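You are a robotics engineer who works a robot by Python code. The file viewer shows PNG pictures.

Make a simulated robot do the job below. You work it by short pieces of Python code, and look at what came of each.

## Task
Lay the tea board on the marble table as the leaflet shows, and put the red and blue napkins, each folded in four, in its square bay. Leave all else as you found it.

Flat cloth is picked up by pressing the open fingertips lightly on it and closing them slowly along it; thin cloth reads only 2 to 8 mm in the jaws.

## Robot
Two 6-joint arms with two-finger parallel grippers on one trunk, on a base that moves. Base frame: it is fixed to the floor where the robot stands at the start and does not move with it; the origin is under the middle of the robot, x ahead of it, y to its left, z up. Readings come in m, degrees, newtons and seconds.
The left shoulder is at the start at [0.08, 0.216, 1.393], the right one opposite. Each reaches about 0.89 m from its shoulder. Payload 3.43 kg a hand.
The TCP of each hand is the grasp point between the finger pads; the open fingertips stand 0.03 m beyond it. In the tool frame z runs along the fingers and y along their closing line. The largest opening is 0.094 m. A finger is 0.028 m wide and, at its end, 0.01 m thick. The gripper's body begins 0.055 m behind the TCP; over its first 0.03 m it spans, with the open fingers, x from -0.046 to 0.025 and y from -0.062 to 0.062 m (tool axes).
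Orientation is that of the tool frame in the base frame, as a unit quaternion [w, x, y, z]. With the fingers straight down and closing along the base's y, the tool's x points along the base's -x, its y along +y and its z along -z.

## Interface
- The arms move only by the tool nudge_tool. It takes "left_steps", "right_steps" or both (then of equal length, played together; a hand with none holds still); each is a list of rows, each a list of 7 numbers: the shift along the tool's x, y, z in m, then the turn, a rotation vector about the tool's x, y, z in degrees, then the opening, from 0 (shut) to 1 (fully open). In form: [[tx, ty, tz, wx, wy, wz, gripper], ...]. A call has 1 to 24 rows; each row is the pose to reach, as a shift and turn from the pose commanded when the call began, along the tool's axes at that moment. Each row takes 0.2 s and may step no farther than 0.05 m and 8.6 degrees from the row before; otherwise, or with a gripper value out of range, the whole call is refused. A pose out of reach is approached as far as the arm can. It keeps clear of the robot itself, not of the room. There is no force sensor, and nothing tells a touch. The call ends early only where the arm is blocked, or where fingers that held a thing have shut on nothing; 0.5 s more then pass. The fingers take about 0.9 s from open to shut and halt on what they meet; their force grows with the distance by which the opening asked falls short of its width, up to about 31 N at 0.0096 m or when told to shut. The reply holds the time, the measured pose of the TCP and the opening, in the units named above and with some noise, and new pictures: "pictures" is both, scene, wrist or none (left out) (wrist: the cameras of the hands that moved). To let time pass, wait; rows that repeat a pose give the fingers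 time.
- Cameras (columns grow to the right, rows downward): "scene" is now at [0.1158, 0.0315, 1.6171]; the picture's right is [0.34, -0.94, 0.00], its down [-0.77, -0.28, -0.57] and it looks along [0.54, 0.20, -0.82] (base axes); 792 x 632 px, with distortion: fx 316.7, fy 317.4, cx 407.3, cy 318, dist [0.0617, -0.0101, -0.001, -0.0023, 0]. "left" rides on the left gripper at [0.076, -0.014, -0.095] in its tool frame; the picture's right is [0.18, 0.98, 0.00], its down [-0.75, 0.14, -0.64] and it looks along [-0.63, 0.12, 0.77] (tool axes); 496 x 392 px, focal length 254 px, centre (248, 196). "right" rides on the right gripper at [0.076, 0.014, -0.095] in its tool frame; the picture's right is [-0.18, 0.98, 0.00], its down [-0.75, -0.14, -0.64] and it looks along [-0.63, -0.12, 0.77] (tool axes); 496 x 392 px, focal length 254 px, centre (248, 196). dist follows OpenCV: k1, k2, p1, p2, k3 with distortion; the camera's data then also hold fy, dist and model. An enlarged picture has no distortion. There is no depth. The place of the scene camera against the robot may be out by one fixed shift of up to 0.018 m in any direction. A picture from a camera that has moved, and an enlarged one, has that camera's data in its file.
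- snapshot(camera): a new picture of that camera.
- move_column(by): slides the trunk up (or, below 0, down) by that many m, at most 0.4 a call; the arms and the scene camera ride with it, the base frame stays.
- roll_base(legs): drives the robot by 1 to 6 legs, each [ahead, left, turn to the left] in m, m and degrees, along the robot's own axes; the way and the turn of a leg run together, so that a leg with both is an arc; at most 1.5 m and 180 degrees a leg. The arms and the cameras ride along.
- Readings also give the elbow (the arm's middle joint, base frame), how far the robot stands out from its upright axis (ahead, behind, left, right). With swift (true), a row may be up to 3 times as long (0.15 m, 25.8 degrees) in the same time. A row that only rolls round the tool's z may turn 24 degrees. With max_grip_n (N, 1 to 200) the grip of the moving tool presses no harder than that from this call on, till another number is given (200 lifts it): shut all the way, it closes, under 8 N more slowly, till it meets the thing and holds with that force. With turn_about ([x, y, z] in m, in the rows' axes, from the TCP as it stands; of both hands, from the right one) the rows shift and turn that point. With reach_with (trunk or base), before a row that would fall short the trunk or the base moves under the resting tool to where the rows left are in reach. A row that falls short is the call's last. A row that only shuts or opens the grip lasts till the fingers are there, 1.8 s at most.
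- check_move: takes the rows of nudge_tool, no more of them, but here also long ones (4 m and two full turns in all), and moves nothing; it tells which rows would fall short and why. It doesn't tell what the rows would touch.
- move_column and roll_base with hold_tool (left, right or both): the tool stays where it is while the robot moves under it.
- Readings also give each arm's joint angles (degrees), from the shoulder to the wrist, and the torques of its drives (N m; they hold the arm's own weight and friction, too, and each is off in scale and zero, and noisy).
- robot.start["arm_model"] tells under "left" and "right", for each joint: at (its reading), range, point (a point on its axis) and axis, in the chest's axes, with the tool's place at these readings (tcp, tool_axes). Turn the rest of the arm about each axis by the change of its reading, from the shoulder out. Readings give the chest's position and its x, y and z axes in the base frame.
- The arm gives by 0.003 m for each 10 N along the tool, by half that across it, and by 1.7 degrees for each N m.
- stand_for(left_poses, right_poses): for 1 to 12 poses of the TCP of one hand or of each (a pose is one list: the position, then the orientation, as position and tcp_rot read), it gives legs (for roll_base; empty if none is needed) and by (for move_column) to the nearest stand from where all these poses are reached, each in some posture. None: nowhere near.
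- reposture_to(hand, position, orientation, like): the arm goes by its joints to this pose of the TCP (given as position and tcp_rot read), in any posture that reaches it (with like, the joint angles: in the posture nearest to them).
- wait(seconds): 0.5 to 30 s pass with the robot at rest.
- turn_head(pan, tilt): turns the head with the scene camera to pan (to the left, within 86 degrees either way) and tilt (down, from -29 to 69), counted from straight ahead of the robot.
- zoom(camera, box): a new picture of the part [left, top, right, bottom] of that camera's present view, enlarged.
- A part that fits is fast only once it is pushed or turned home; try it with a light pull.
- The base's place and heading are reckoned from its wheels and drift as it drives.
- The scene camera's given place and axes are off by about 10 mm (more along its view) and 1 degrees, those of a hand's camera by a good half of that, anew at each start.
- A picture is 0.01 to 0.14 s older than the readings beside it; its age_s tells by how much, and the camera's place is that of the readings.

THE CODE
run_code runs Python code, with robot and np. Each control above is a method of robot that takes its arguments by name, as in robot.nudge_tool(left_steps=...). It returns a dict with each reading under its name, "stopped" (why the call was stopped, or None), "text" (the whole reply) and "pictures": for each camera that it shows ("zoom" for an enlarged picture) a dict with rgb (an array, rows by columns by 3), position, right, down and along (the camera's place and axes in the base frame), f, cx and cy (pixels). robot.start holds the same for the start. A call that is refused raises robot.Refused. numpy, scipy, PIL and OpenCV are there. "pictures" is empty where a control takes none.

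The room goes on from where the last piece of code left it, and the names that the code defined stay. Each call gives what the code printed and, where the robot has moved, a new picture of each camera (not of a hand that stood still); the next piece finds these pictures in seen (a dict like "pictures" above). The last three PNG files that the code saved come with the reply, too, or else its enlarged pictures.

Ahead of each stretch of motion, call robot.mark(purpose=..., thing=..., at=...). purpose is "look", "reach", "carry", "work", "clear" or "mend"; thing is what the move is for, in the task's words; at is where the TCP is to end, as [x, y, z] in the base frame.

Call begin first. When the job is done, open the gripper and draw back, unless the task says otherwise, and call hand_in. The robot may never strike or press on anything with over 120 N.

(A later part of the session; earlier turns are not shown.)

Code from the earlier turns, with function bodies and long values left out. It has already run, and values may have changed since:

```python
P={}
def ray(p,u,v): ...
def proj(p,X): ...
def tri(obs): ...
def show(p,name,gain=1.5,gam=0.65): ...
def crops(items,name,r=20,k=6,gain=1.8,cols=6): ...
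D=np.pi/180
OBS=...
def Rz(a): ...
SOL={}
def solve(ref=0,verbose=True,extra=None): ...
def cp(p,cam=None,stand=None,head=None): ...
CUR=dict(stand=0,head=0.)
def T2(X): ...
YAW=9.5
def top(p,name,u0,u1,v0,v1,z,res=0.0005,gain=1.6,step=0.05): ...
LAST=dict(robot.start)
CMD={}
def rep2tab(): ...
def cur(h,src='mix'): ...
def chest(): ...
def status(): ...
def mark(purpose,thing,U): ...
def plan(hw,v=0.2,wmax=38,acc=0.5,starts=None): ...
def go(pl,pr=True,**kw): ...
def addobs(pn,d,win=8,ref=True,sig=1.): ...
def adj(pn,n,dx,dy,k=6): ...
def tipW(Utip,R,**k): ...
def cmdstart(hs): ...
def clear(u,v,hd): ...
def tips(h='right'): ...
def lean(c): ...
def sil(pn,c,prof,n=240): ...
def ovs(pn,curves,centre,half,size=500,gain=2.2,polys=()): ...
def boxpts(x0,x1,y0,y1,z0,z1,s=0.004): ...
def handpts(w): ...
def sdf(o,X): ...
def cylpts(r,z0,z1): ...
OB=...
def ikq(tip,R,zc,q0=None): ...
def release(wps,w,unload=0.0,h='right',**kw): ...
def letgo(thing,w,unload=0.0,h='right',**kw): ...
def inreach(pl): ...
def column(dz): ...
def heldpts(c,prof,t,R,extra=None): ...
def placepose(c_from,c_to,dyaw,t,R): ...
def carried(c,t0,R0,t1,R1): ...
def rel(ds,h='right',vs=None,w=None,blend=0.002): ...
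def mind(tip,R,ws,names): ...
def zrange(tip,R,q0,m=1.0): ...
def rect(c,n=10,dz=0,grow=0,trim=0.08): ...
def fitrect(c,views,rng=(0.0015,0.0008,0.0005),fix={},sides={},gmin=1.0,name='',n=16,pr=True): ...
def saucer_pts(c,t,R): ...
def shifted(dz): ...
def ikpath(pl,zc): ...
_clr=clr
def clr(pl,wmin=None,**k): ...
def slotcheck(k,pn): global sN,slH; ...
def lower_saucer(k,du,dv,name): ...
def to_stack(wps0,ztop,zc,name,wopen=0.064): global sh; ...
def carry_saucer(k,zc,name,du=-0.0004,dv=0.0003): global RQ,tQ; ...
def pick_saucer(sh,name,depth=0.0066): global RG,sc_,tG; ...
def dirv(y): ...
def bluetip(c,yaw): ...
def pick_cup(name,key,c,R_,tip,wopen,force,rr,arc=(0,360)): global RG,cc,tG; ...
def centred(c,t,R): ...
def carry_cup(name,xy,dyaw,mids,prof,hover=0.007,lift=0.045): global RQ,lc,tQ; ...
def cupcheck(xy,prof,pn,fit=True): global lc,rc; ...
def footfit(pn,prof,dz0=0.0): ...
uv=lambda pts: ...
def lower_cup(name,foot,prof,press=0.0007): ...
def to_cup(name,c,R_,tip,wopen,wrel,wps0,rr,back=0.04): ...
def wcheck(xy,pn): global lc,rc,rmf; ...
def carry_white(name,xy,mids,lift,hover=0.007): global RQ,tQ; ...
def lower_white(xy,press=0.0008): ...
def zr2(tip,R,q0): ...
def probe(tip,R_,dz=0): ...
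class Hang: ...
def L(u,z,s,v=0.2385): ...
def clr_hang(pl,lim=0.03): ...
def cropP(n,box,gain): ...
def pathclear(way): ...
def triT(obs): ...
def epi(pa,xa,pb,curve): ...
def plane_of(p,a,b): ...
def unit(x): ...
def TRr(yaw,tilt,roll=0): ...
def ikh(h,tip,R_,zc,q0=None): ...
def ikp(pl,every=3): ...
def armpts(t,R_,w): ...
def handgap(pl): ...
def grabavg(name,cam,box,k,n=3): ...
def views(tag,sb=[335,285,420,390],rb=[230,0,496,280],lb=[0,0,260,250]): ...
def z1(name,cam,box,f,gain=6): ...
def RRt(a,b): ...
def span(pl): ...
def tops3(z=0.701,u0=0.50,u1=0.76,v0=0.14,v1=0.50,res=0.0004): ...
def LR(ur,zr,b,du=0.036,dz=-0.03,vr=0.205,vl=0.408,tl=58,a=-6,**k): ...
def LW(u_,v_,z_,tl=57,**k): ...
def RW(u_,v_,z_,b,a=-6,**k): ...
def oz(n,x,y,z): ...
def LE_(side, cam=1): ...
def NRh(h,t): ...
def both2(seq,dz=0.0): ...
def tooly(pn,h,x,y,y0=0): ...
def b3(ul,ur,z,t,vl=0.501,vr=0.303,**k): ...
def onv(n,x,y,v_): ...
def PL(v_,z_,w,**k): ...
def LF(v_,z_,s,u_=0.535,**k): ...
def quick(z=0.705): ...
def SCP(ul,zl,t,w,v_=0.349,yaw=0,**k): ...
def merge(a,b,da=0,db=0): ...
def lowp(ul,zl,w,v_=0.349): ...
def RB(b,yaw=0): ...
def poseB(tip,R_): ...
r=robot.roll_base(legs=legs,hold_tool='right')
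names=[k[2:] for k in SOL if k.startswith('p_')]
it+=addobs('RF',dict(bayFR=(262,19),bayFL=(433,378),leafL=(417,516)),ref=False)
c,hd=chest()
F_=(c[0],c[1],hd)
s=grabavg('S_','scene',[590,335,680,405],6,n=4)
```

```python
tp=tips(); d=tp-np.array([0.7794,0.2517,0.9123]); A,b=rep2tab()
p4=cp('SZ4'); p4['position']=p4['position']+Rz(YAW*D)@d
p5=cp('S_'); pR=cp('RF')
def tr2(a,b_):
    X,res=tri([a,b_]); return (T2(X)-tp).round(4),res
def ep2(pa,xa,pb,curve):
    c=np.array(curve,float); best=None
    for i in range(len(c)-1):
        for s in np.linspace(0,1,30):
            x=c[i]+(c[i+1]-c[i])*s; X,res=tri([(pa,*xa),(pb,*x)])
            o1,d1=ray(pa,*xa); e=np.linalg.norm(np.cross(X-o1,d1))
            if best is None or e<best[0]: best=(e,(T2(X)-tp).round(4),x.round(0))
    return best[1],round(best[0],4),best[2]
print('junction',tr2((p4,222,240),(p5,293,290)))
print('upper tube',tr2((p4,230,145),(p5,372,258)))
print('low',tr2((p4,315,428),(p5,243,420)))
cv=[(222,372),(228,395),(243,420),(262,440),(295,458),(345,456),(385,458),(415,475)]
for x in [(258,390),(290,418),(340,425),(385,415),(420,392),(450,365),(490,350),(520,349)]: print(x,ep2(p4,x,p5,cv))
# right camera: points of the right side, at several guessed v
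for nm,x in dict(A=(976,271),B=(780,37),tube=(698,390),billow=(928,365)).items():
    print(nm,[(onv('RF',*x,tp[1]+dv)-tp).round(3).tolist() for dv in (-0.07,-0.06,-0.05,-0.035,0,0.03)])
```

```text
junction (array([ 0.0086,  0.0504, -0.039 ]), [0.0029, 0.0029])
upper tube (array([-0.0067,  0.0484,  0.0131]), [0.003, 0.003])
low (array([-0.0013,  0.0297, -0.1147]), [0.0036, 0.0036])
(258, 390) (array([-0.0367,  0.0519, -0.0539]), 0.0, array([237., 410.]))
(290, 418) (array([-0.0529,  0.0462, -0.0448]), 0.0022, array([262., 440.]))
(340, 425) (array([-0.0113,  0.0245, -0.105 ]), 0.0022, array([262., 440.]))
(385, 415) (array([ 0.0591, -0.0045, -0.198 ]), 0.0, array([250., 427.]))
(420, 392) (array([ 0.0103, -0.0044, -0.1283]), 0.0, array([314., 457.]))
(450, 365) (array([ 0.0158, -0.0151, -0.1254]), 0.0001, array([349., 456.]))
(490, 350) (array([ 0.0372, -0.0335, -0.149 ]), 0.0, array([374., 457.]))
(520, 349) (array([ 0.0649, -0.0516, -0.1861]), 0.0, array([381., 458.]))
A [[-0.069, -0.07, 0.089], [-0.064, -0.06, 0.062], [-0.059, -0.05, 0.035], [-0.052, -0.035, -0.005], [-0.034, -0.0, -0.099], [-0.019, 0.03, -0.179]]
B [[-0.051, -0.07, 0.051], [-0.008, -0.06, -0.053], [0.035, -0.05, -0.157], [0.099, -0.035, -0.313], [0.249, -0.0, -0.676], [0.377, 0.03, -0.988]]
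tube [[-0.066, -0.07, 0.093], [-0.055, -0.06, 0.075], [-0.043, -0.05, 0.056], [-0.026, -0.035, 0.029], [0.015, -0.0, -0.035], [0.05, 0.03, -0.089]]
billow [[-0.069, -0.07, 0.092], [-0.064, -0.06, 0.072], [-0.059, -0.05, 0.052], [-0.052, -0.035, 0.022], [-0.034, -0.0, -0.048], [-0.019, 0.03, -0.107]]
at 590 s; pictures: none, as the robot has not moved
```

```python
VB=0.249
plC=plan({'right':[tipW([0.90,VB,0.912],RB(24),v=0.12,blend=0.04),tipW([1.0,VB,0.89],RB(25),v=0.10,blend=0.04),tipW([1.05,VB,0.856],RB(25),v=0.06)]},v=0.1,wmax=22,acc=0.22,starts=cmdstart(['right']))
ok=inreach(plC); ikp(plC); _clr([(t,R_,0.0065) for t,R_,w in plC['path']['right']],lim=0.08)
best={}
for t,R_,w in plC['path']['right']:
    X=boxpts(-0.055,0.025,-0.07,0.06,-0.105,0,0.01)+t+0.03*R_[:,2]
    for n,o in OB.items(): best[n]=min(best.get(n,9),sdf(o,X).min())
print({k:round(v,3) for k,v in best.items() if v<0.04})
assert ok
mark('carry','blue napkin',plC['path']['right'][-1][0]); go(plC)
s=grabavg('S_','scene',[590,295,700,385],6,n=3); show(P['S_'],'a',5,0.65)
r_=grabavg('R_','right',[130,0,370,250],4,n=2); show(P['R_'],'b',6,0.6)
```

```text
right 18 rows; worst e 0.0 max step [2, 3, 0, 5, 1, 3, 1] min|J6| 76.0 end [58, 41, 0, 60, 5, -76, -103] J7 -108.0 -103.0 J5 5.0 10.0
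  clear: [('leaflet', 'body', 74.7, 17.0)]
{'board': 0.03, 'bayF': 0.017, 'bayL': 0.019, 'bayR': 0.022, 'green': 0.037, 'B2': 0.037, 'B3': 0.025}
t 593.8 chest [0.1717 0.4696 1.2999] 45.43
  left [0.341  0.9707 0.9998] read-cam [ 0.9 -0.9 -0.8] z [ 0.419  0.432 -0.798] y [0.557 0.572 0.602] w 0.054 q [2.8, 1.3, 0.0, 140.0, 1.5, -104.3, -91.8] tq [0.89, 8.08, 1.07, 7.53, 0.04, 0.9, 0.1]
  right [1.037  0.2487 0.8832] read-cam [0.2 0.1 1.1] z [ 0.425 -0.    -0.905] y [-0.905  0.003 -0.425] w 0.0065 q [57.9, 40.5, 0.0, 60.1, 5.4, -76.0, -102.5] tq [-0.32, 21.81, -0.32, 7.61, 0.08, 0.39, 0.08]
  err right [-0.3 -0.3 -0. ] [ 0.07 -0.17 -0.16]
at 594 s; pictures: scene, right, a.png, b.png
```

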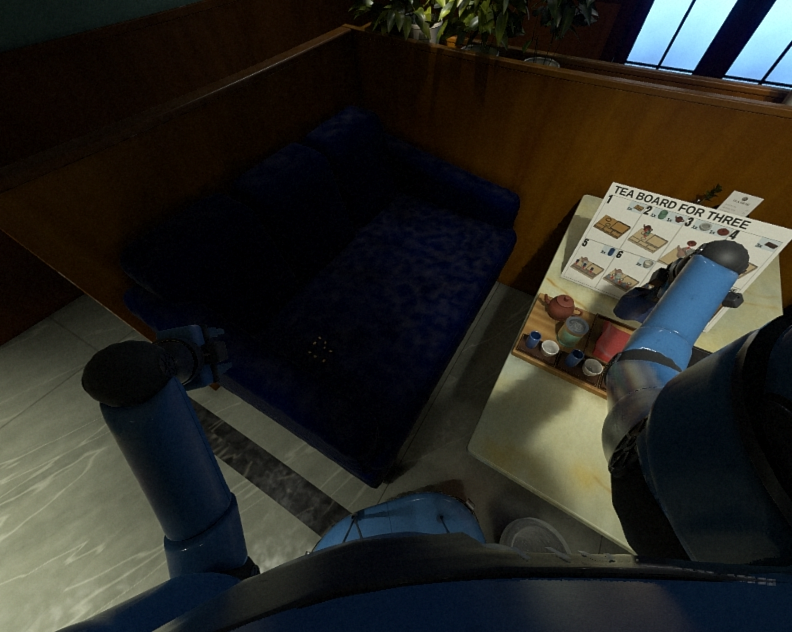

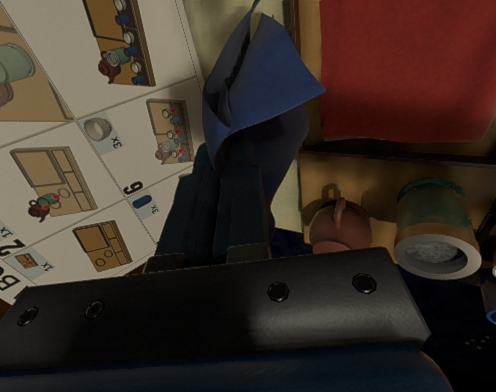

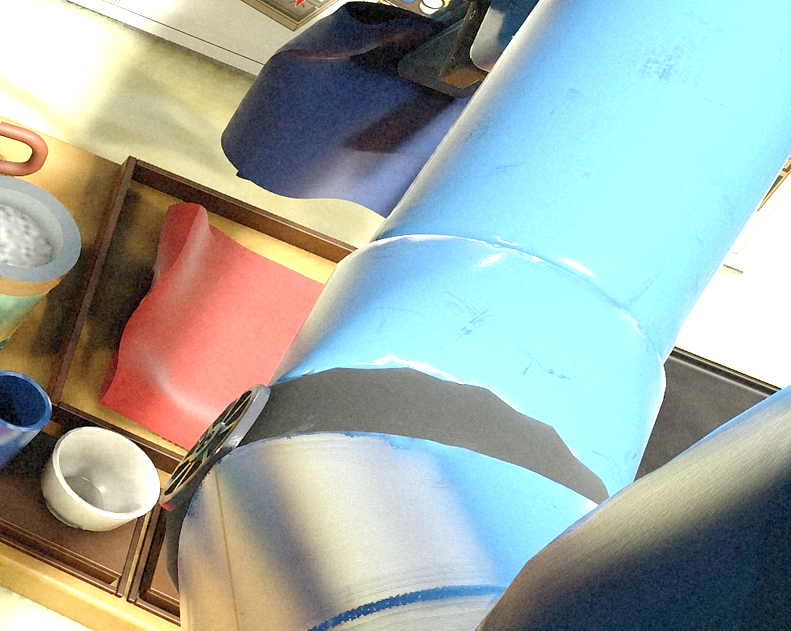

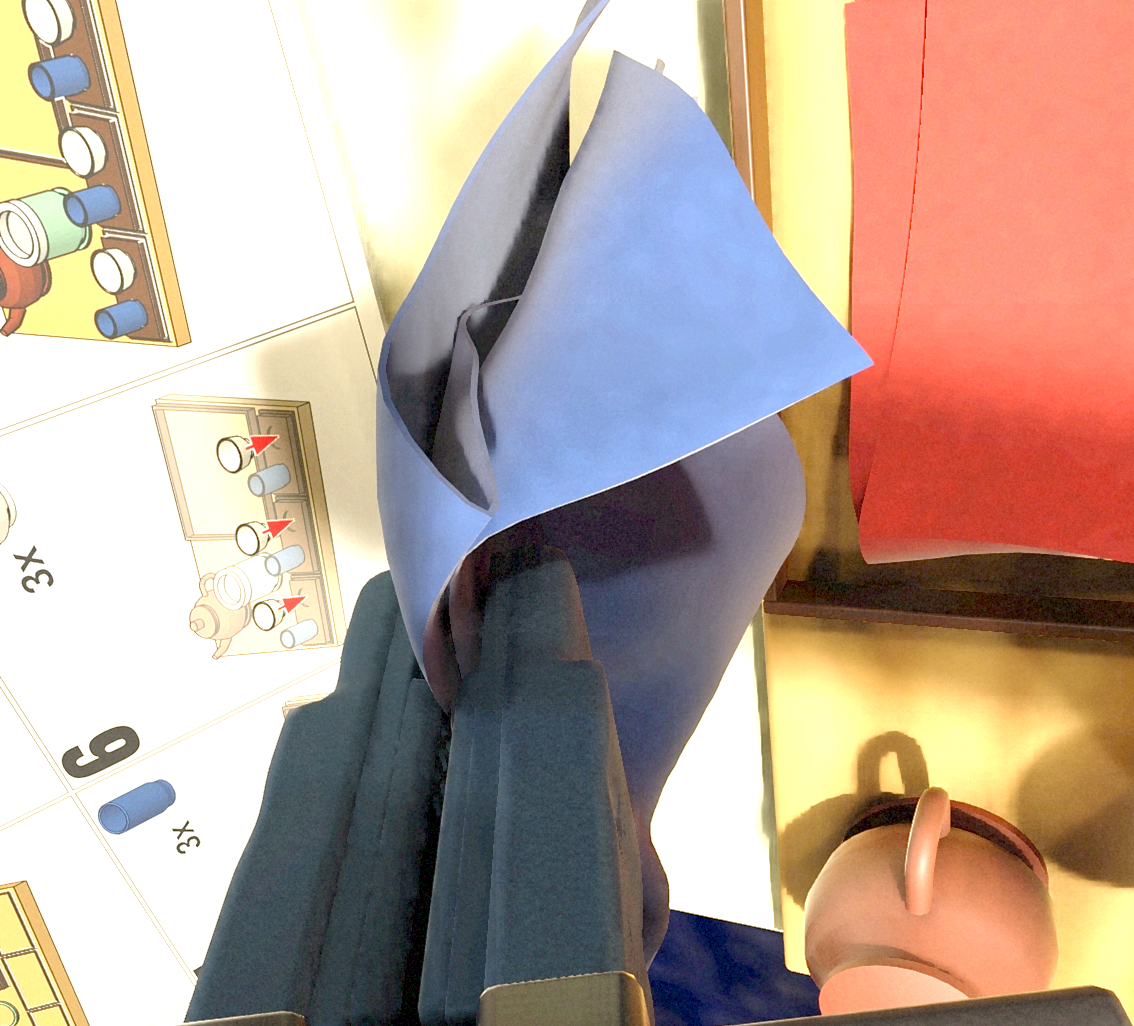

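```python
tp_old=tp.copy(); tp=tips()
pa=dict(p5); pa['position']=pa['position']+Rz(YAW*D)@(tp-tp_old); pb=cp('S_'); pR=cp('R_')
print('junction',tr2((pa,293,290),(pb,272,57)))
print('upper tube',tr2((pa,372,258),(pb,340,8)))
print('low',tr2((pa,243,421),(pb,237,175)))
print('tip',tr2((pa,441,330),(pb,398,65)))
cv=[(222,372),(228,395),(243,420),(262,440),(295,458),(345,456),(385,458),(415,475)]
for x in [(221,140),(228,162),(255,185),(275,194),(300,199),(330,198),(360,204),(385,217)]: print(x,ep2(pb,x,pa,cv))
cv2_=[(221,140),(228,162),(255,185),(275,194),(300,199),(330,198),(360,204),(385,217)]
for x in [(778,413),(798,445),(805,490),(795,540)]: print('R',x,ep2(pR,x,pb,cv2_))
for nm,x in dict(A=(874,363),B=(614,51),L1c=(662,60),top=(597,0)).items():
    print(nm,[(oz('R_',*x,tp[2]+dz)-tp).round(3).tolist() for dz in (-0.01,-0.07,-0.085,-0.10,-0.11)])
```

```text
junction (array([ 0.0079,  0.0519, -0.0344]), [0.0013, 0.0013])
upper tube (array([-0.0061,  0.0486,  0.0166]), [0.0005, 0.0005])
low (array([-0.0159,  0.037 , -0.0885]), [0.0, 0.0])
tip (array([-0.0103,  0.0171,  0.0016]), [0.0002, 0.0002])
(221, 140) (array([-0.0062,  0.0499, -0.0808]), 0.0, array([223., 376.]))
(228, 162) (array([-0.0096,  0.0419, -0.089 ]), 0.0, array([232., 402.]))
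(255, 185) (array([-0.0258,  0.0313, -0.0805]), 0.0, array([264., 441.]))
(275, 194) (array([-0.0272,  0.0225, -0.0797]), 0.0, array([289., 455.]))
(300, 199) (array([-0.0172,  0.0095, -0.0867]), 0.0, array([321., 457.]))
(330, 198) (array([-0.011 , -0.002 , -0.0851]), 0.0, array([359., 457.]))
(360, 204) (array([-0.0061, -0.0151, -0.0864]), 0.0, array([396., 464.]))
(385, 217) (array([ 0.0006, -0.028 , -0.0958]), 0.0019, array([415., 475.]))
R (778, 413) (array([-0.0211, -0.0009, -0.0745]), 0.0, array([337., 199.]))
R (798, 445) (array([-0.0255,  0.0034, -0.071 ]), 0.0, array([330., 198.]))
R (805, 490) (array([-0.0232,  0.0179, -0.0827]), 0.0, array([284., 196.]))
R (795, 540) (array([-0.0199,  0.0305, -0.0857]), 0.0001, array([253., 183.]))
A [[-0.051, -0.034, -0.01], [-0.039, -0.011, -0.07], [-0.036, -0.005, -0.085], [-0.032, 0.0, -0.1], [-0.03, 0.004, -0.11]]
B [[-0.027, -0.064, -0.01], [-0.001, -0.058, -0.07], [0.006, -0.057, -0.085], [0.012, -0.055, -0.1], [0.017, -0.054, -0.11]]
L1c [[-0.031, -0.063, -0.01], [-0.008, -0.056, -0.07], [-0.002, -0.054, -0.085], [0.004, -0.053, -0.1], [0.008, -0.051, -0.11]]
top [[-0.026, -0.068, -0.01], [0.001, -0.064, -0.07], [0.008, -0.063, -0.085], [0.014, -0.063, -0.1], [0.019, -0.062, -0.11]]
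at 594 s; pictures: none, as the robot has not moved
```

```python
pts=[(1.078,0.838,25,0.06,0.012),(1.085,0.808,25,0.05,0.008),(1.05,0.804,25,0.05,0.012),(1.02,0.802,25,0.055,0.012),(0.995,0.797,25,0.055,0.012),(0.970,0.786,24,0.05,0.012),(0.951,0.771,23,0.04,0.008),(0.941,0.758,21.5,0.035,0.005),(0.937,0.749,20,0.03,0.005)]
plD=plan({'right':[tipW([u_,VB,z_],RB(b),v=v_,blend=bl) for u_,z_,b,v_,bl in pts]},v=0.05,wmax=22,acc=0.2,starts=cmdstart(['right']))
ok=inreach(plD); ikp(plD); _clr([(t,R_,0.0065) for t,R_,w in plD['path']['right']],lim=0.05)
assert ok
mark('carry','blue napkin',plD['path']['right'][-1][0]); go(plD)
s=grabavg('S_','scene',[580,305,690,395],6,n=3); show(P['S_'],'a',5,0.65)
r_=grabavg('R_','right',[0,0,400,250],3,n=2); show(P['R_'],'b',6,0.6)
```

```text
right 25 rows; worst e 0.0 max step [1, 3, 0, 6, 1, 4, 1] min|J6| 59.0 end [60, 22, 0, 73, 5, -76, -105] J7 -105.0 -102.5 J5 5.0 6.0
  clear: [('board', 'fp', 23.3, 24.0), ('B3', 'body', 28.9, 24.0), ('board', 'fm', 29.1, 24.0), ('bayN', 'fp', 32.5, 24.0), ('leaflet', 'body', 41.2, 5.0), ('B3', 'fp', 43.1, 24.0), ('table', 'fp', 45.6, 24.0), ('W2', 'body', 48.9, 24.0), ('leaflet', 'fm', 49.0, 5.0), ('B2', 'body', 49.3, 24.0), ('s3', 'fp', 49.4, 24.0)]
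t 600.8 chest [0.1717 0.4696 1.2999] 45.43
  left [0.3409 0.9706 0.9998] read-cam [ 1.  -0.8 -0.7] z [ 0.42   0.432 -0.798] y [0.557 0.572 0.602] w 0.054 q [2.8, 1.3, 0.0, 140.0, 1.5, -104.2, -91.8] tq [0.76, 7.8, 1.33, 7.1, 0.07, 0.88, 0.04]
  right [0.927  0.2487 0.7778] read-cam [0.2 0.1 1.2] z [ 0.344  0.003 -0.939] y [-0.939  0.004 -0.344] w 0.0065 q [60.3, 22.4, 0.0, 73.0, 5.3, -75.9, -105.1] tq [-0.14, 17.28, -0.26, 6.83, 0.09, 0.34, 0.07]
  err right [ 0.2 -0.3  0.6] [ 0.23 -0.13 -0.18]
at 601 s; pictures: scene, right, a.png, b.png
```

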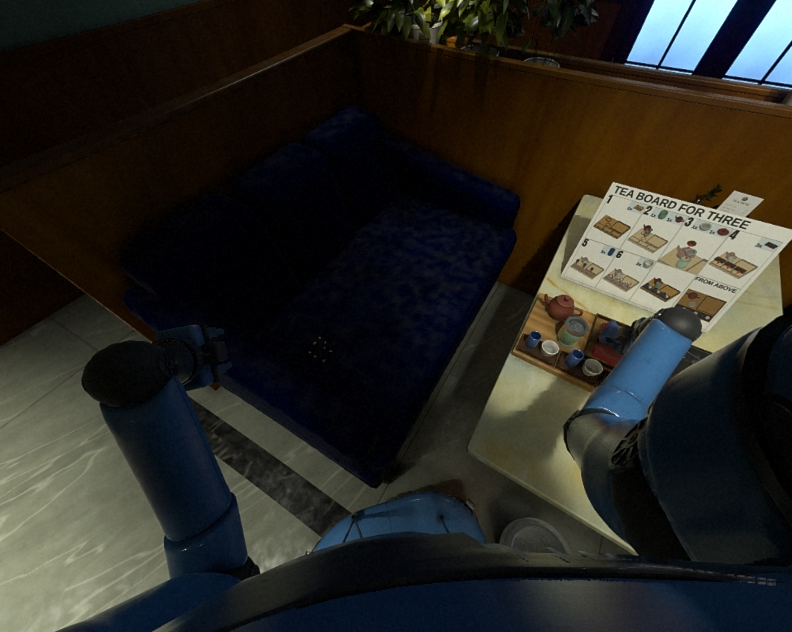

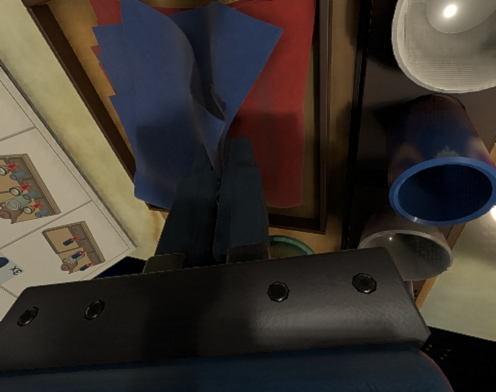

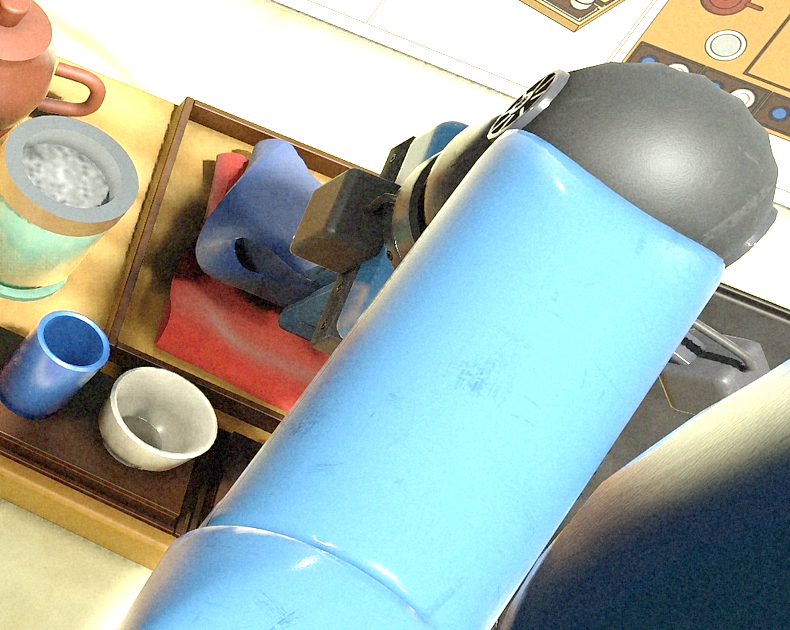

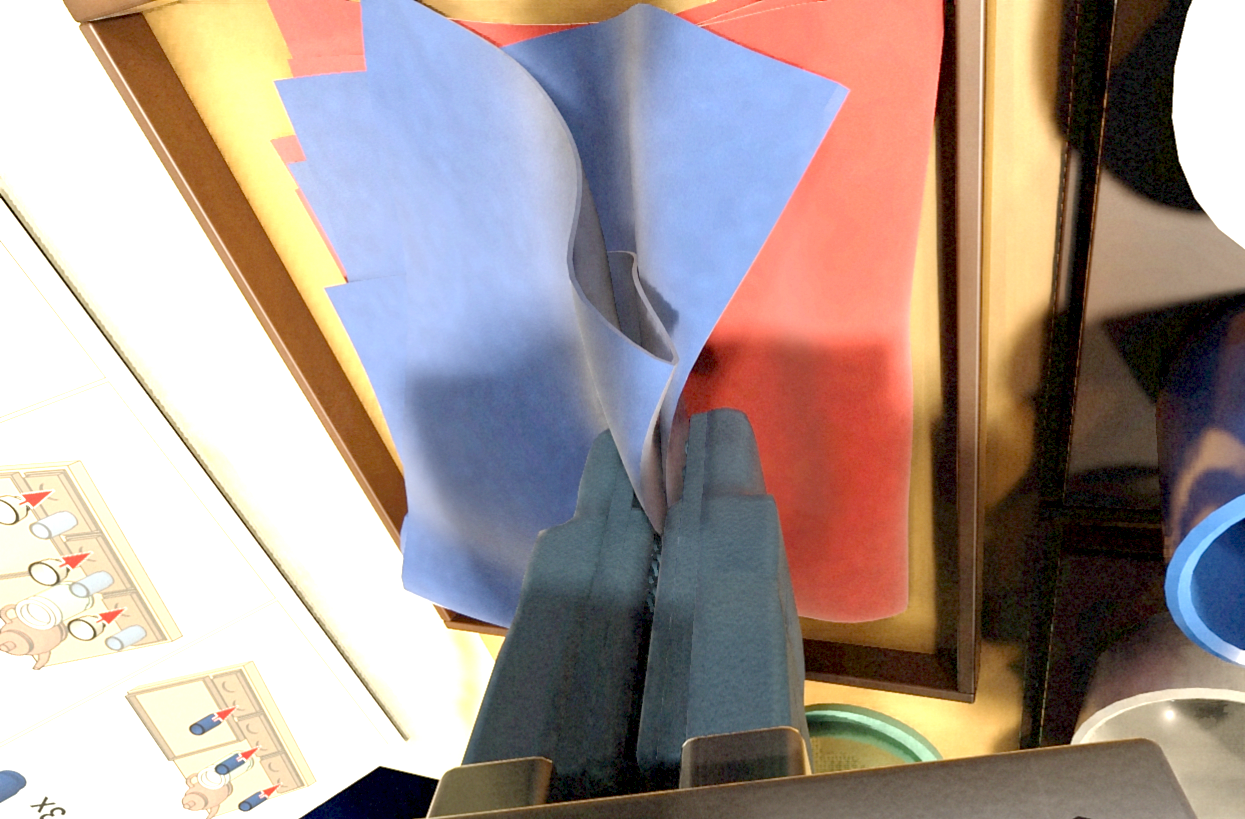

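```python
top(cp('R_'),'b',0.87,1.07,0.14,0.34,0.730,res=0.00025,gain=4,step=0.02)
ps=[dict(robot.zoom(camera='scene',box=[592,315,642,355])['pictures']['zoom']) for i in range(8)]
p=ps[0]; p['rgb']=np.mean([q['rgb'].astype(float) for q in ps],0); p.update(cam='scene',stand=5,head=CUR['head']); P['SZ']=p; show(p,'a',7,0.65)
top(cp('SZ'),'c',0.87,1.07,0.14,0.34,0.75,res=0.00025,gain=6,step=0.02)
print(triT([('S_',272,140),('R_',404,587)]),triT([('S_',290,143),('R_',407,515)]))
```

```text
(array([1.0313, 0.2865, 0.7499]), [0.0001, 0.0001]) (array([1.0424, 0.2759, 0.7348]), [0.0045, 0.0045])
at 601 s; pictures: b.png, a.png, c.png
```

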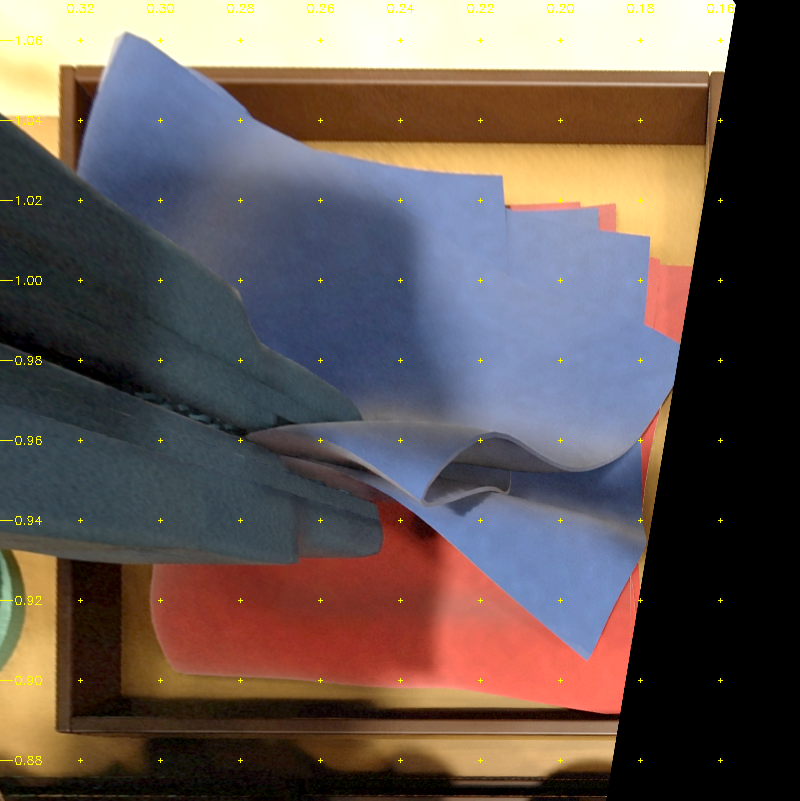

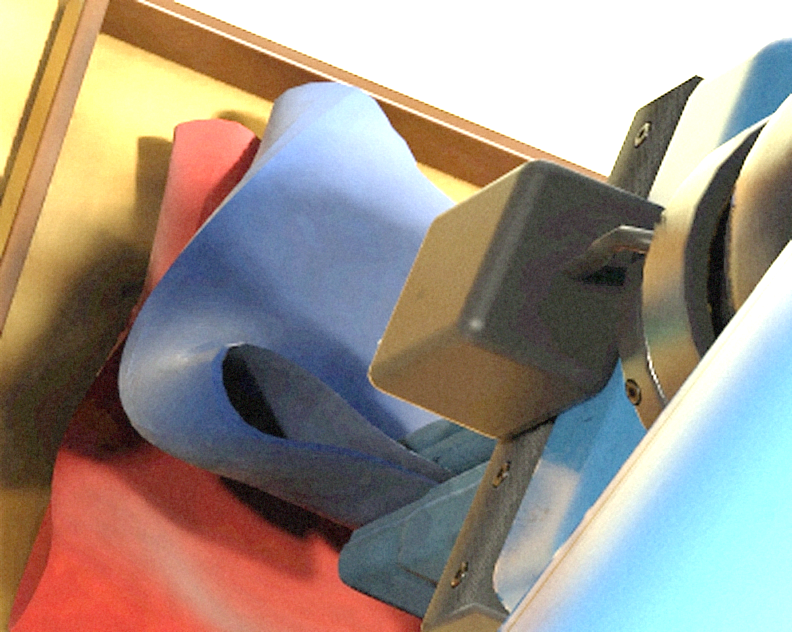

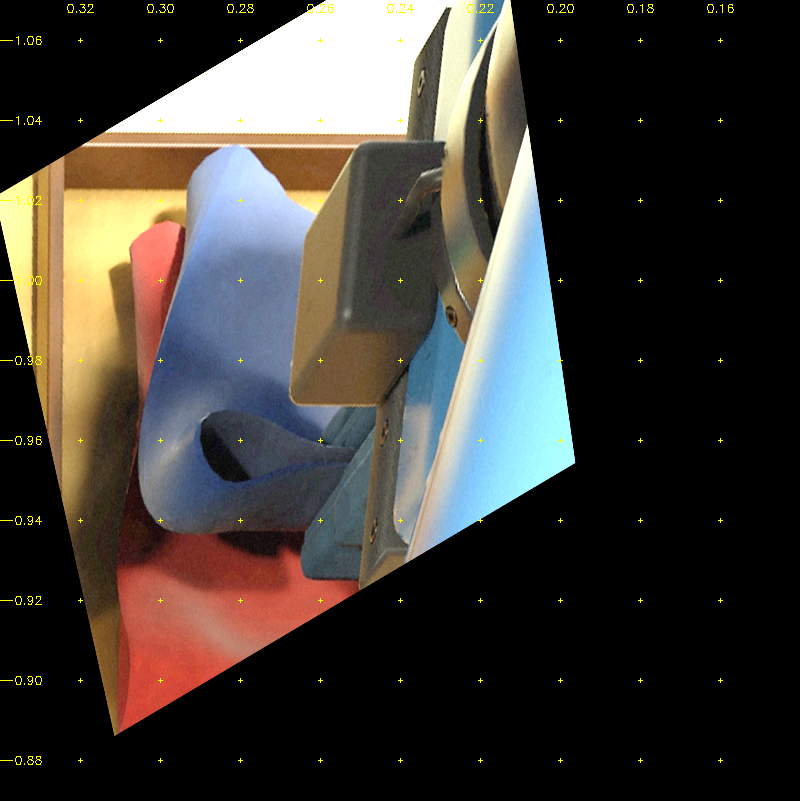

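```python
plE=plan({'right':[tipW([0.923,VB,0.7535],RB(20),w=0.04,v=0.035,blend=0.003),tipW([0.913,VB,0.775],RB(19),w=0.042,v=0.04,blend=0.008),tipW([0.915,VB,0.81],RB(18),w=0.042,v=0.07)]},v=0.05,wmax=22,acc=0.25,starts=cmdstart(['right']))
# open a little more slowly
p0=plE['start']['right']; 
ok=inreach(plE); _clr(plE,lim=0.035)
for t,R_,w in plE['path']['right']:
    tp=t+0.03*R_[:,2]; print((tp+R_[:,1]*w/2).round(4),(tp-R_[:,1]*w/2).round(4),round(w,4))
assert ok
mark('clear','blue napkin',plE['path']['right'][-1][0]); go(plE)
s=grabavg('S_','scene',[580,305,690,395],6,n=3); show(P['S_'],'a',5,0.65)
r_=grabavg('R_','right',[0,0,400,250],3,n=2); show(P['R_'],'b',6,0.6)
top(cp('R_'),'c',0.87,1.07,0.14,0.34,0.732,res=0.00025,gain=4,step=0.02)
```

```text
clear: [('bayN', 'fp', 12.5, 2.75), ('B3', 'fp', 12.9, 5.0), ('board', 'fp', 22.7, 2.0), ('s3', 'fp', 26.5, 3.0), ('board', 'fm', 28.0, 0.0), ('B3', 'body', 28.9, 0.0), ('s2', 'fp', 29.1, 3.0), ('W2', 'fp', 30.6, 4.0), ('W3', 'fp', 34.4, 4.0)]
[0.9276 0.249  0.7483] [0.9384 0.249  0.7522] 0.0114
[0.9131 0.249  0.7473] [0.9405 0.249  0.7573] 0.0292
[0.9025 0.249  0.75  ] [0.9404 0.249  0.7637] 0.0403
[0.8988 0.249  0.7571] [0.9374 0.249  0.7708] 0.041
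[0.8952 0.249  0.7647] [0.9345 0.249  0.7784] 0.0416
[0.8936 0.249  0.776 ] [0.9333 0.249  0.7896] 0.042
[0.8943 0.249  0.7899] [0.9342 0.249  0.8031] 0.042
[0.8948 0.249  0.8001] [0.9348 0.249  0.8131] 0.042
[0.895  0.249  0.8035] [0.935  0.249  0.8165] 0.042
t 602.9 chest [0.1717 0.4697 1.2999] 45.43
  left [0.3409 0.9707 0.9998] read-cam [ 0.9 -0.8 -0.8] z [ 0.42   0.432 -0.798] y [0.556 0.572 0.602] w 0.054 q [2.8, 1.3, 0.0, 140.0, 1.5, -104.2, -91.8] tq [1.03, 8.13, 0.62, 7.34, 0.03, 0.89, 0.05]
  right [0.906  0.2486 0.839 ] read-cam [0.2 0.2 1.1] z [ 0.31  -0.002 -0.951] y [-0.951  0.003 -0.31 ] w 0.0407 q [60.7, 21.0, 0.0, 86.6, 4.5, -90.0, -104.4] tq [0.19, 17.01, -0.35, 6.8, 0.14, 0.21, 0.01]
  err right [ 0.2 -0.4  0.4] [-0.04 -0.06 -0.21]
at 603 s; pictures: scene, right, a.png, b.png, c.png
```

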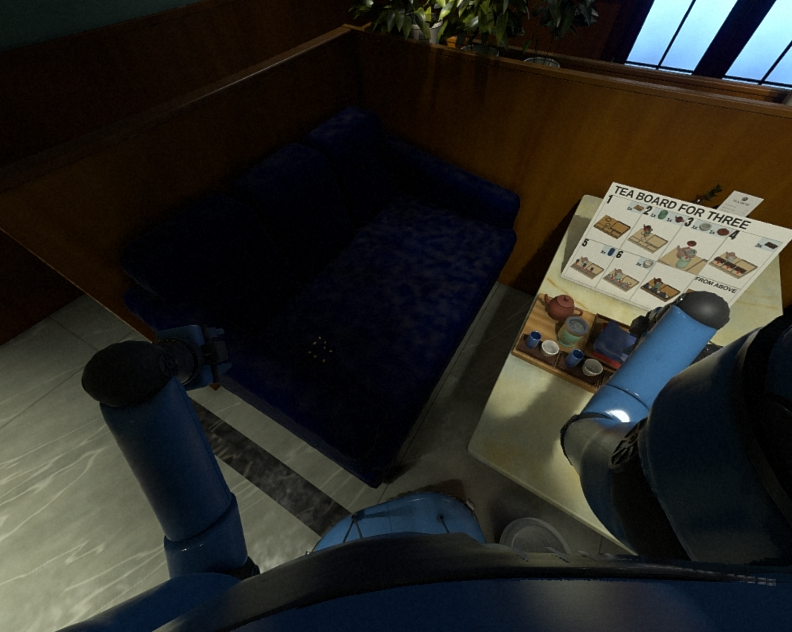

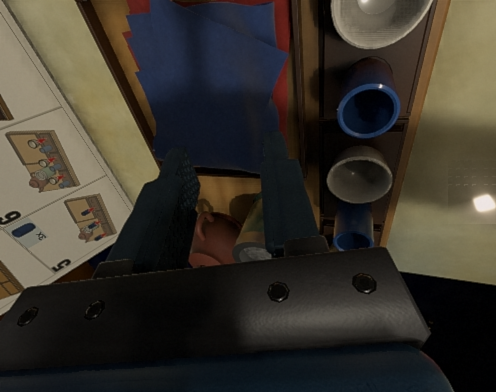

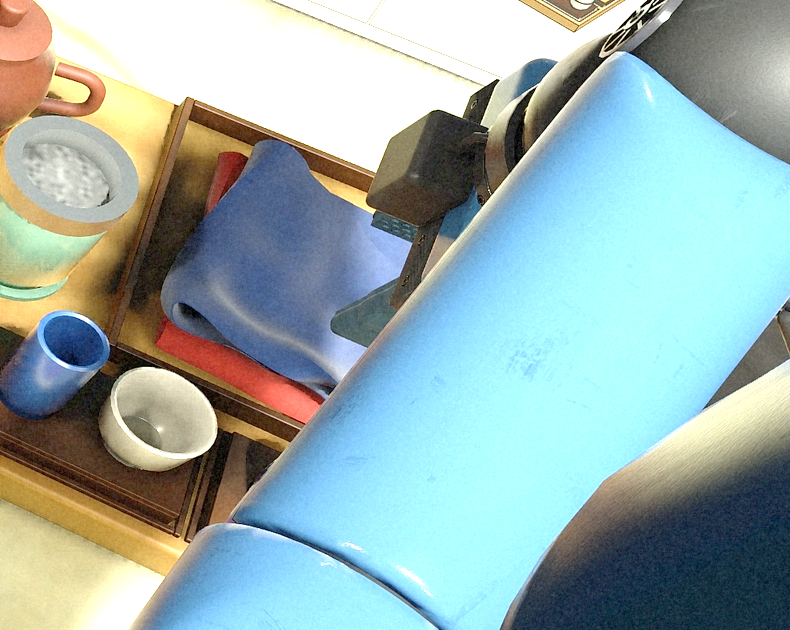

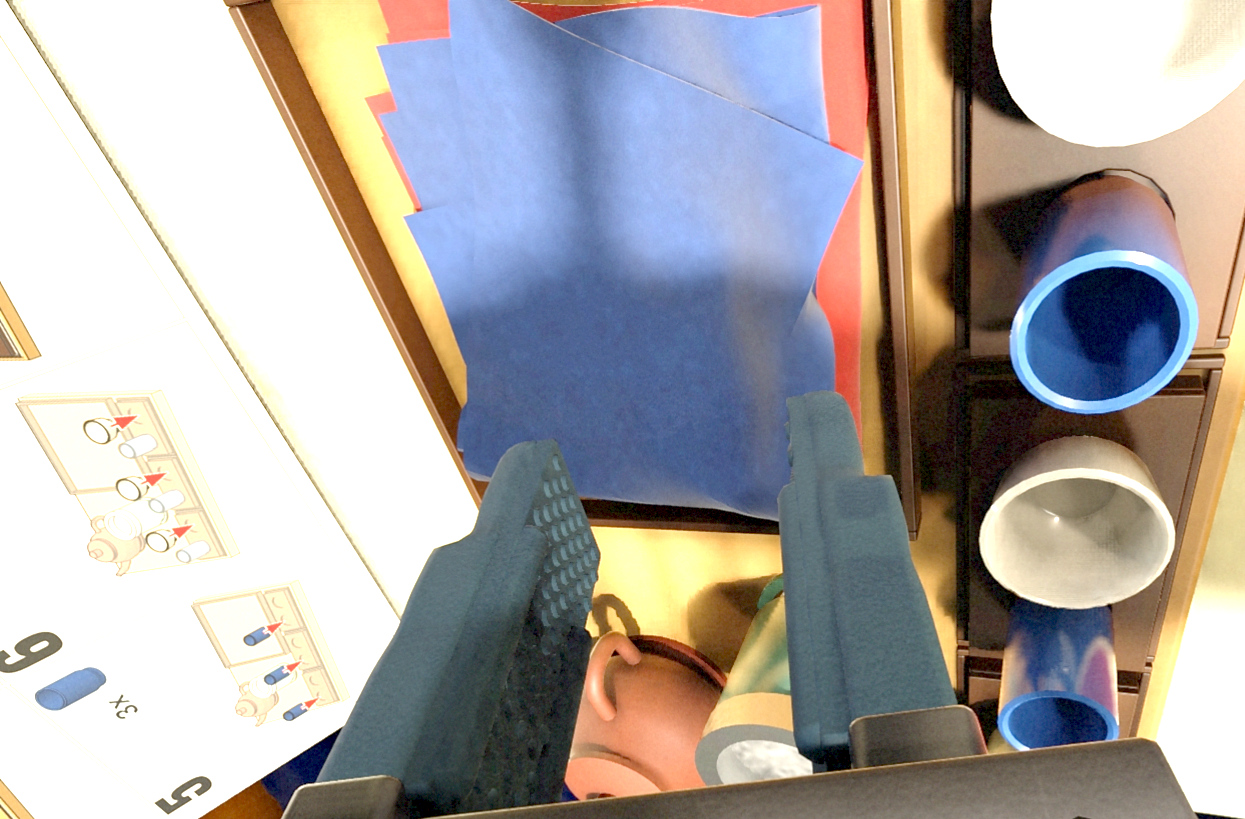

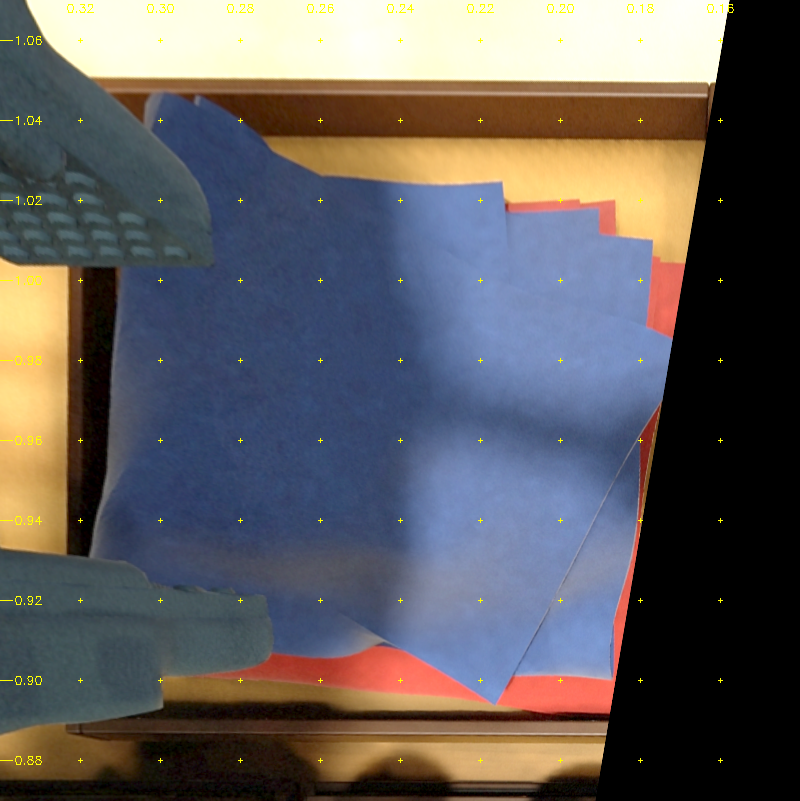

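```python
P['RA']=P['R_']; P['SA_']=P['S_']
plF=plan({'right':[tipW([0.945,0.22,0.805],RB(10),w=0.02,v=0.08,blend=0.03),tipW([0.970,0.190,0.772],RB(0),w=0.0,v=0.06)]},v=0.08,wmax=25,acc=0.3,starts=cmdstart(['right']))
ok=inreach(plF); ikp(plF); _clr(plF,lim=0.04); assert ok
mark('reach','blue napkin',plF['path']['right'][-1][0]); go(plF)
s=grabavg('S_','scene',[580,305,690,395],6,n=3); show(P['S_'],'a',5,0.65)
r_=grabavg('R_','right',[60,0,400,250],3,n=3); show(P['R_'],'b',6,0.6)
top(cp('R_'),'c',0.87,1.07,0.14,0.34,0.732,res=0.00025,gain=4,step=0.02)
```

```text
right 9 rows; worst e 0.0 max step [1, 6, 0, 14, 1, 5, 1] min|J6| 75.0 end [63, 56, 0, 19, 0, -75, -108] J7 -108.0 -104.4 J5 -0.0 4.5
  clear: [('B3', 'fp', 33.9, 0.0), ('bayR', 'fp', 39.6, 9.0), ('bayR', 'fm', 39.6, 9.0)]
t 605.5 chest [0.1718 0.4695 1.2998] 45.43
  left [0.3411 0.9706 0.9997] read-cam [ 1.  -0.8 -0.7] z [ 0.419  0.432 -0.798] y [0.557 0.572 0.602] w 0.054 q [2.8, 1.3, 0.0, 140.0, 1.5, -104.3, -91.8] tq [0.81, 8.06, 0.76, 7.51, 0.06, 0.85, 0.0]
  right [0.9697 0.1901 0.8019] read-cam [0.2 0.2 1.1] z [ 0.     0.004 -1.   ] y [-1.     0.001 -0.   ] w 0.0 q [62.9, 55.3, 0.0, 20.2, 0.2, -75.5, -107.5] tq [-0.53, 24.33, -0.3, 6.33, -0.01, 0.01, 0.1]
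  err right [-0.3  0.1 -0.1] [ 0.22 -0.01 -0.08]
at 606 s; pictures: scene, right, a.png, b.png, c.png
```

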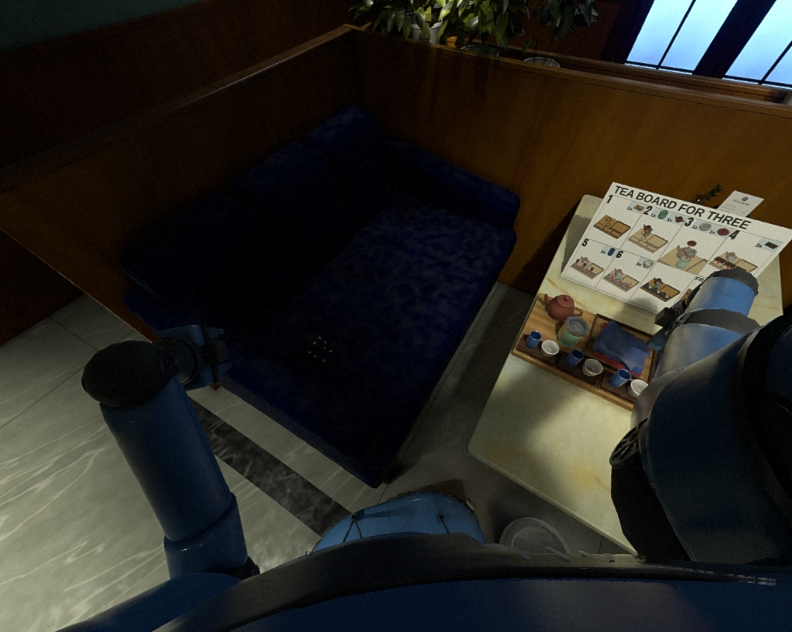

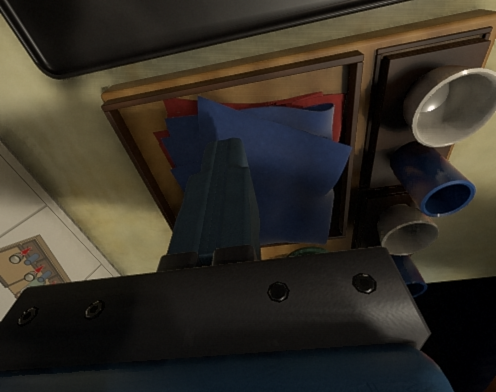

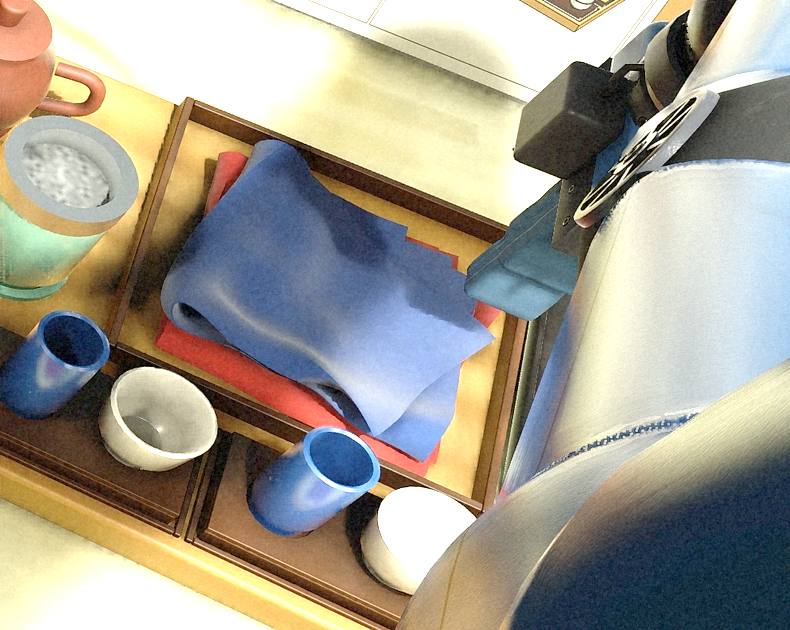

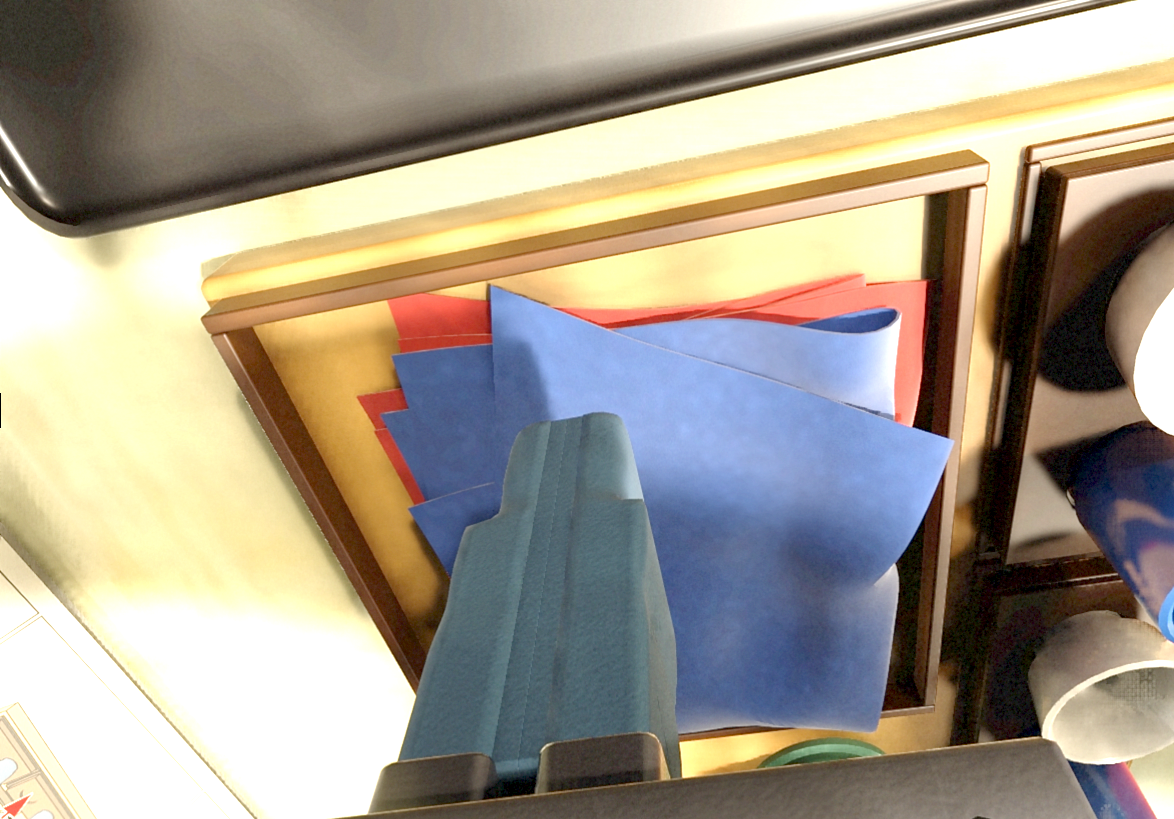

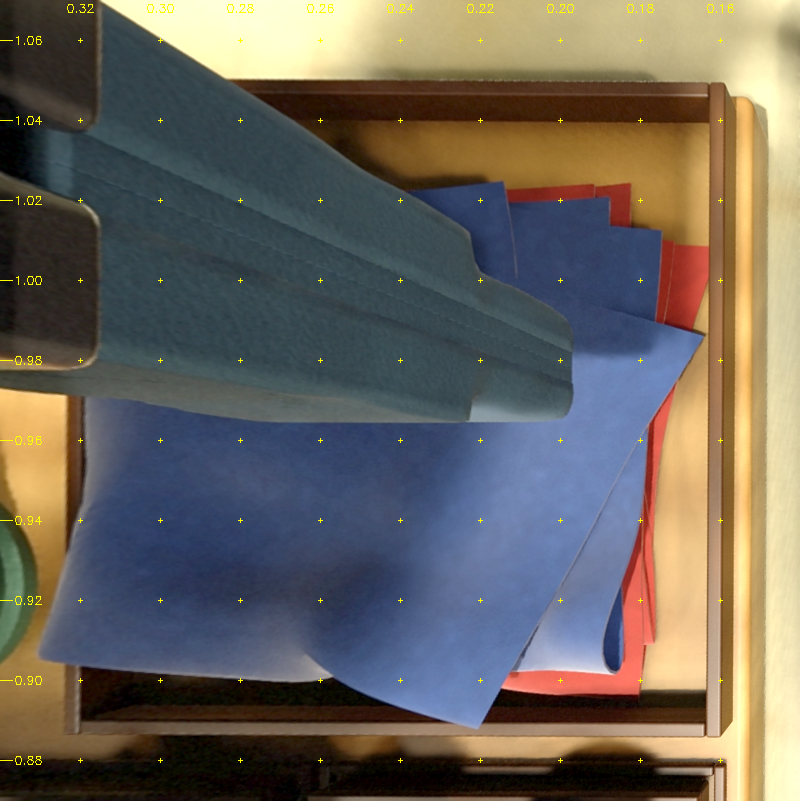

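```python
for nm,o in dict(d=[('R_',491,286),('S_',496,338)],c=[('R_',393,355),('RA',378,47)],b=[('R_',382,414),('RA',378,114)],a=[('R_',410,507),('S_',407,226),('RA',404,217)],a2=[('R_',410,507),('RA',404,217)],tube=[('R_',952,440),('S_',375,436),('RA',863,161)],red=[('R_',358,396),('RA',366,98),('S_',458,257)],red2=[('R_',358,396),('RA',366,98)]).items(): print(nm,triT(o))
cvs=[(496,338),(470,353),(435,378),(410,400),(375,436)]
for x in [(550,305),(620,333),(700,358),(800,391),(880,415)]: print(x,epi('R_',x,'S_',cvs))
cva=[(510,0),(560,28),(640,63),(720,97),(790,128),(863,161)]
for x in [(620,333),(700,358),(800,391)]: print(x,epi('R_',x,'RA',cva))
print('tip R',onv('R_',585,413,0.190-0.0137),tips())
print('wall',triT([('R_',201,319),('RA',224,4)]),triT([('R_',988,163),('S_',484,513)]))
for b in (8,12,15,18):
    for u_ in (0.97,0.998): print(b,u_,ikh('right',[u_,0.195,0.732],RB(b),1.30,LAST['right_joint angles']))
```

```text
d (array([0.9887, 0.1673, 0.7264]), [0.0017, 0.0017])
c (array([1.0149, 0.1773, 0.7254]), [0.0001, 0.0001])
b (array([1.0233, 0.1908, 0.7258]), [0.0001, 0.0001])
a (array([1.026 , 0.2154, 0.7316]), [0.0017, 0.0028, 0.0011])
a2 (array([1.0246, 0.2148, 0.7313]), [0.0003, 0.0003])
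tube (array([0.8927, 0.214 , 0.7438]), [0.0012, 0.0023, 0.0013])
red (array([1.0302, 0.1876, 0.7215]), [0.0012, 0.0011, 0.0022])
red2 (array([1.0294, 0.1873, 0.7208]), [0.0001, 0.0001])
(550, 305) (array([0.9781, 0.1766, 0.7144]), 0.0, array([457., 362.]))
(620, 333) (array([0.9629, 0.1847, 0.7186]), 0.0, array([439., 375.]))
(700, 358) (array([0.9452, 0.1931, 0.7216]), 0.0, array([417., 394.]))
(800, 391) (array([0.9232, 0.2025, 0.7284]), 0.0, array([396., 415.]))
(880, 415) (array([0.9057, 0.2098, 0.7329]), 0.0, array([377., 434.]))
(620, 333) (array([0.9623, 0.1824, 0.7243]), 0.0, array([566.,  30.]))
(700, 358) (array([0.9452, 0.1908, 0.7265]), 0.0, array([637.,  62.]))
(800, 391) (array([0.9241, 0.1989, 0.7351]), 0.0, array([717.,  96.]))
tip R [0.9665 0.1763 0.772 ] [0.9697 0.1902 0.7719]
wall (array([1.0528, 0.1612, 0.728 ]), [0.001, 0.001]) (array([0.8877, 0.1618, 0.733 ]), [0.0023, 0.0023])
8 0.97 (array([  63.,   45.,    0.,   32.,    3.,  -70., -109.]), 0.0, array([0.65 , 0.288, 1.07 ]))
8 0.998 (array([  63.,   55.,    0.,   13.,    3.,  -58., -108.]), 0.0101, array([0.686, 0.282, 1.123]))
12 0.97 (array([  64.,   40.,    0.,   42.,    4.,  -70., -109.]), 0.0, array([0.628, 0.293, 1.045]))
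12 0.998 (array([  63.,   55.,    0.,   13.,    4.,  -56., -110.]), 0.0007, array([0.683, 0.279, 1.12 ]))
15 0.97 (array([  64.,   37.,    0.,   47.,    5.,  -69., -110.]), 0.0, array([0.615, 0.296, 1.032]))
15 0.998 (array([  63.,   46.,    0.,   30.,    5.,  -61., -110.]), 0.0, array([0.654, 0.287, 1.075]))
18 0.97 (array([  65.,   34.,    0.,   51.,    6.,  -68., -111.]), 0.0, array([0.602, 0.298, 1.02 ]))
18 0.998 (array([  64.,   42.,    0.,   37.,    6.,  -62., -111.]), 0.0, array([0.637, 0.291, 1.054]))
at 606 s; pictures: none, as the robot has not moved
```

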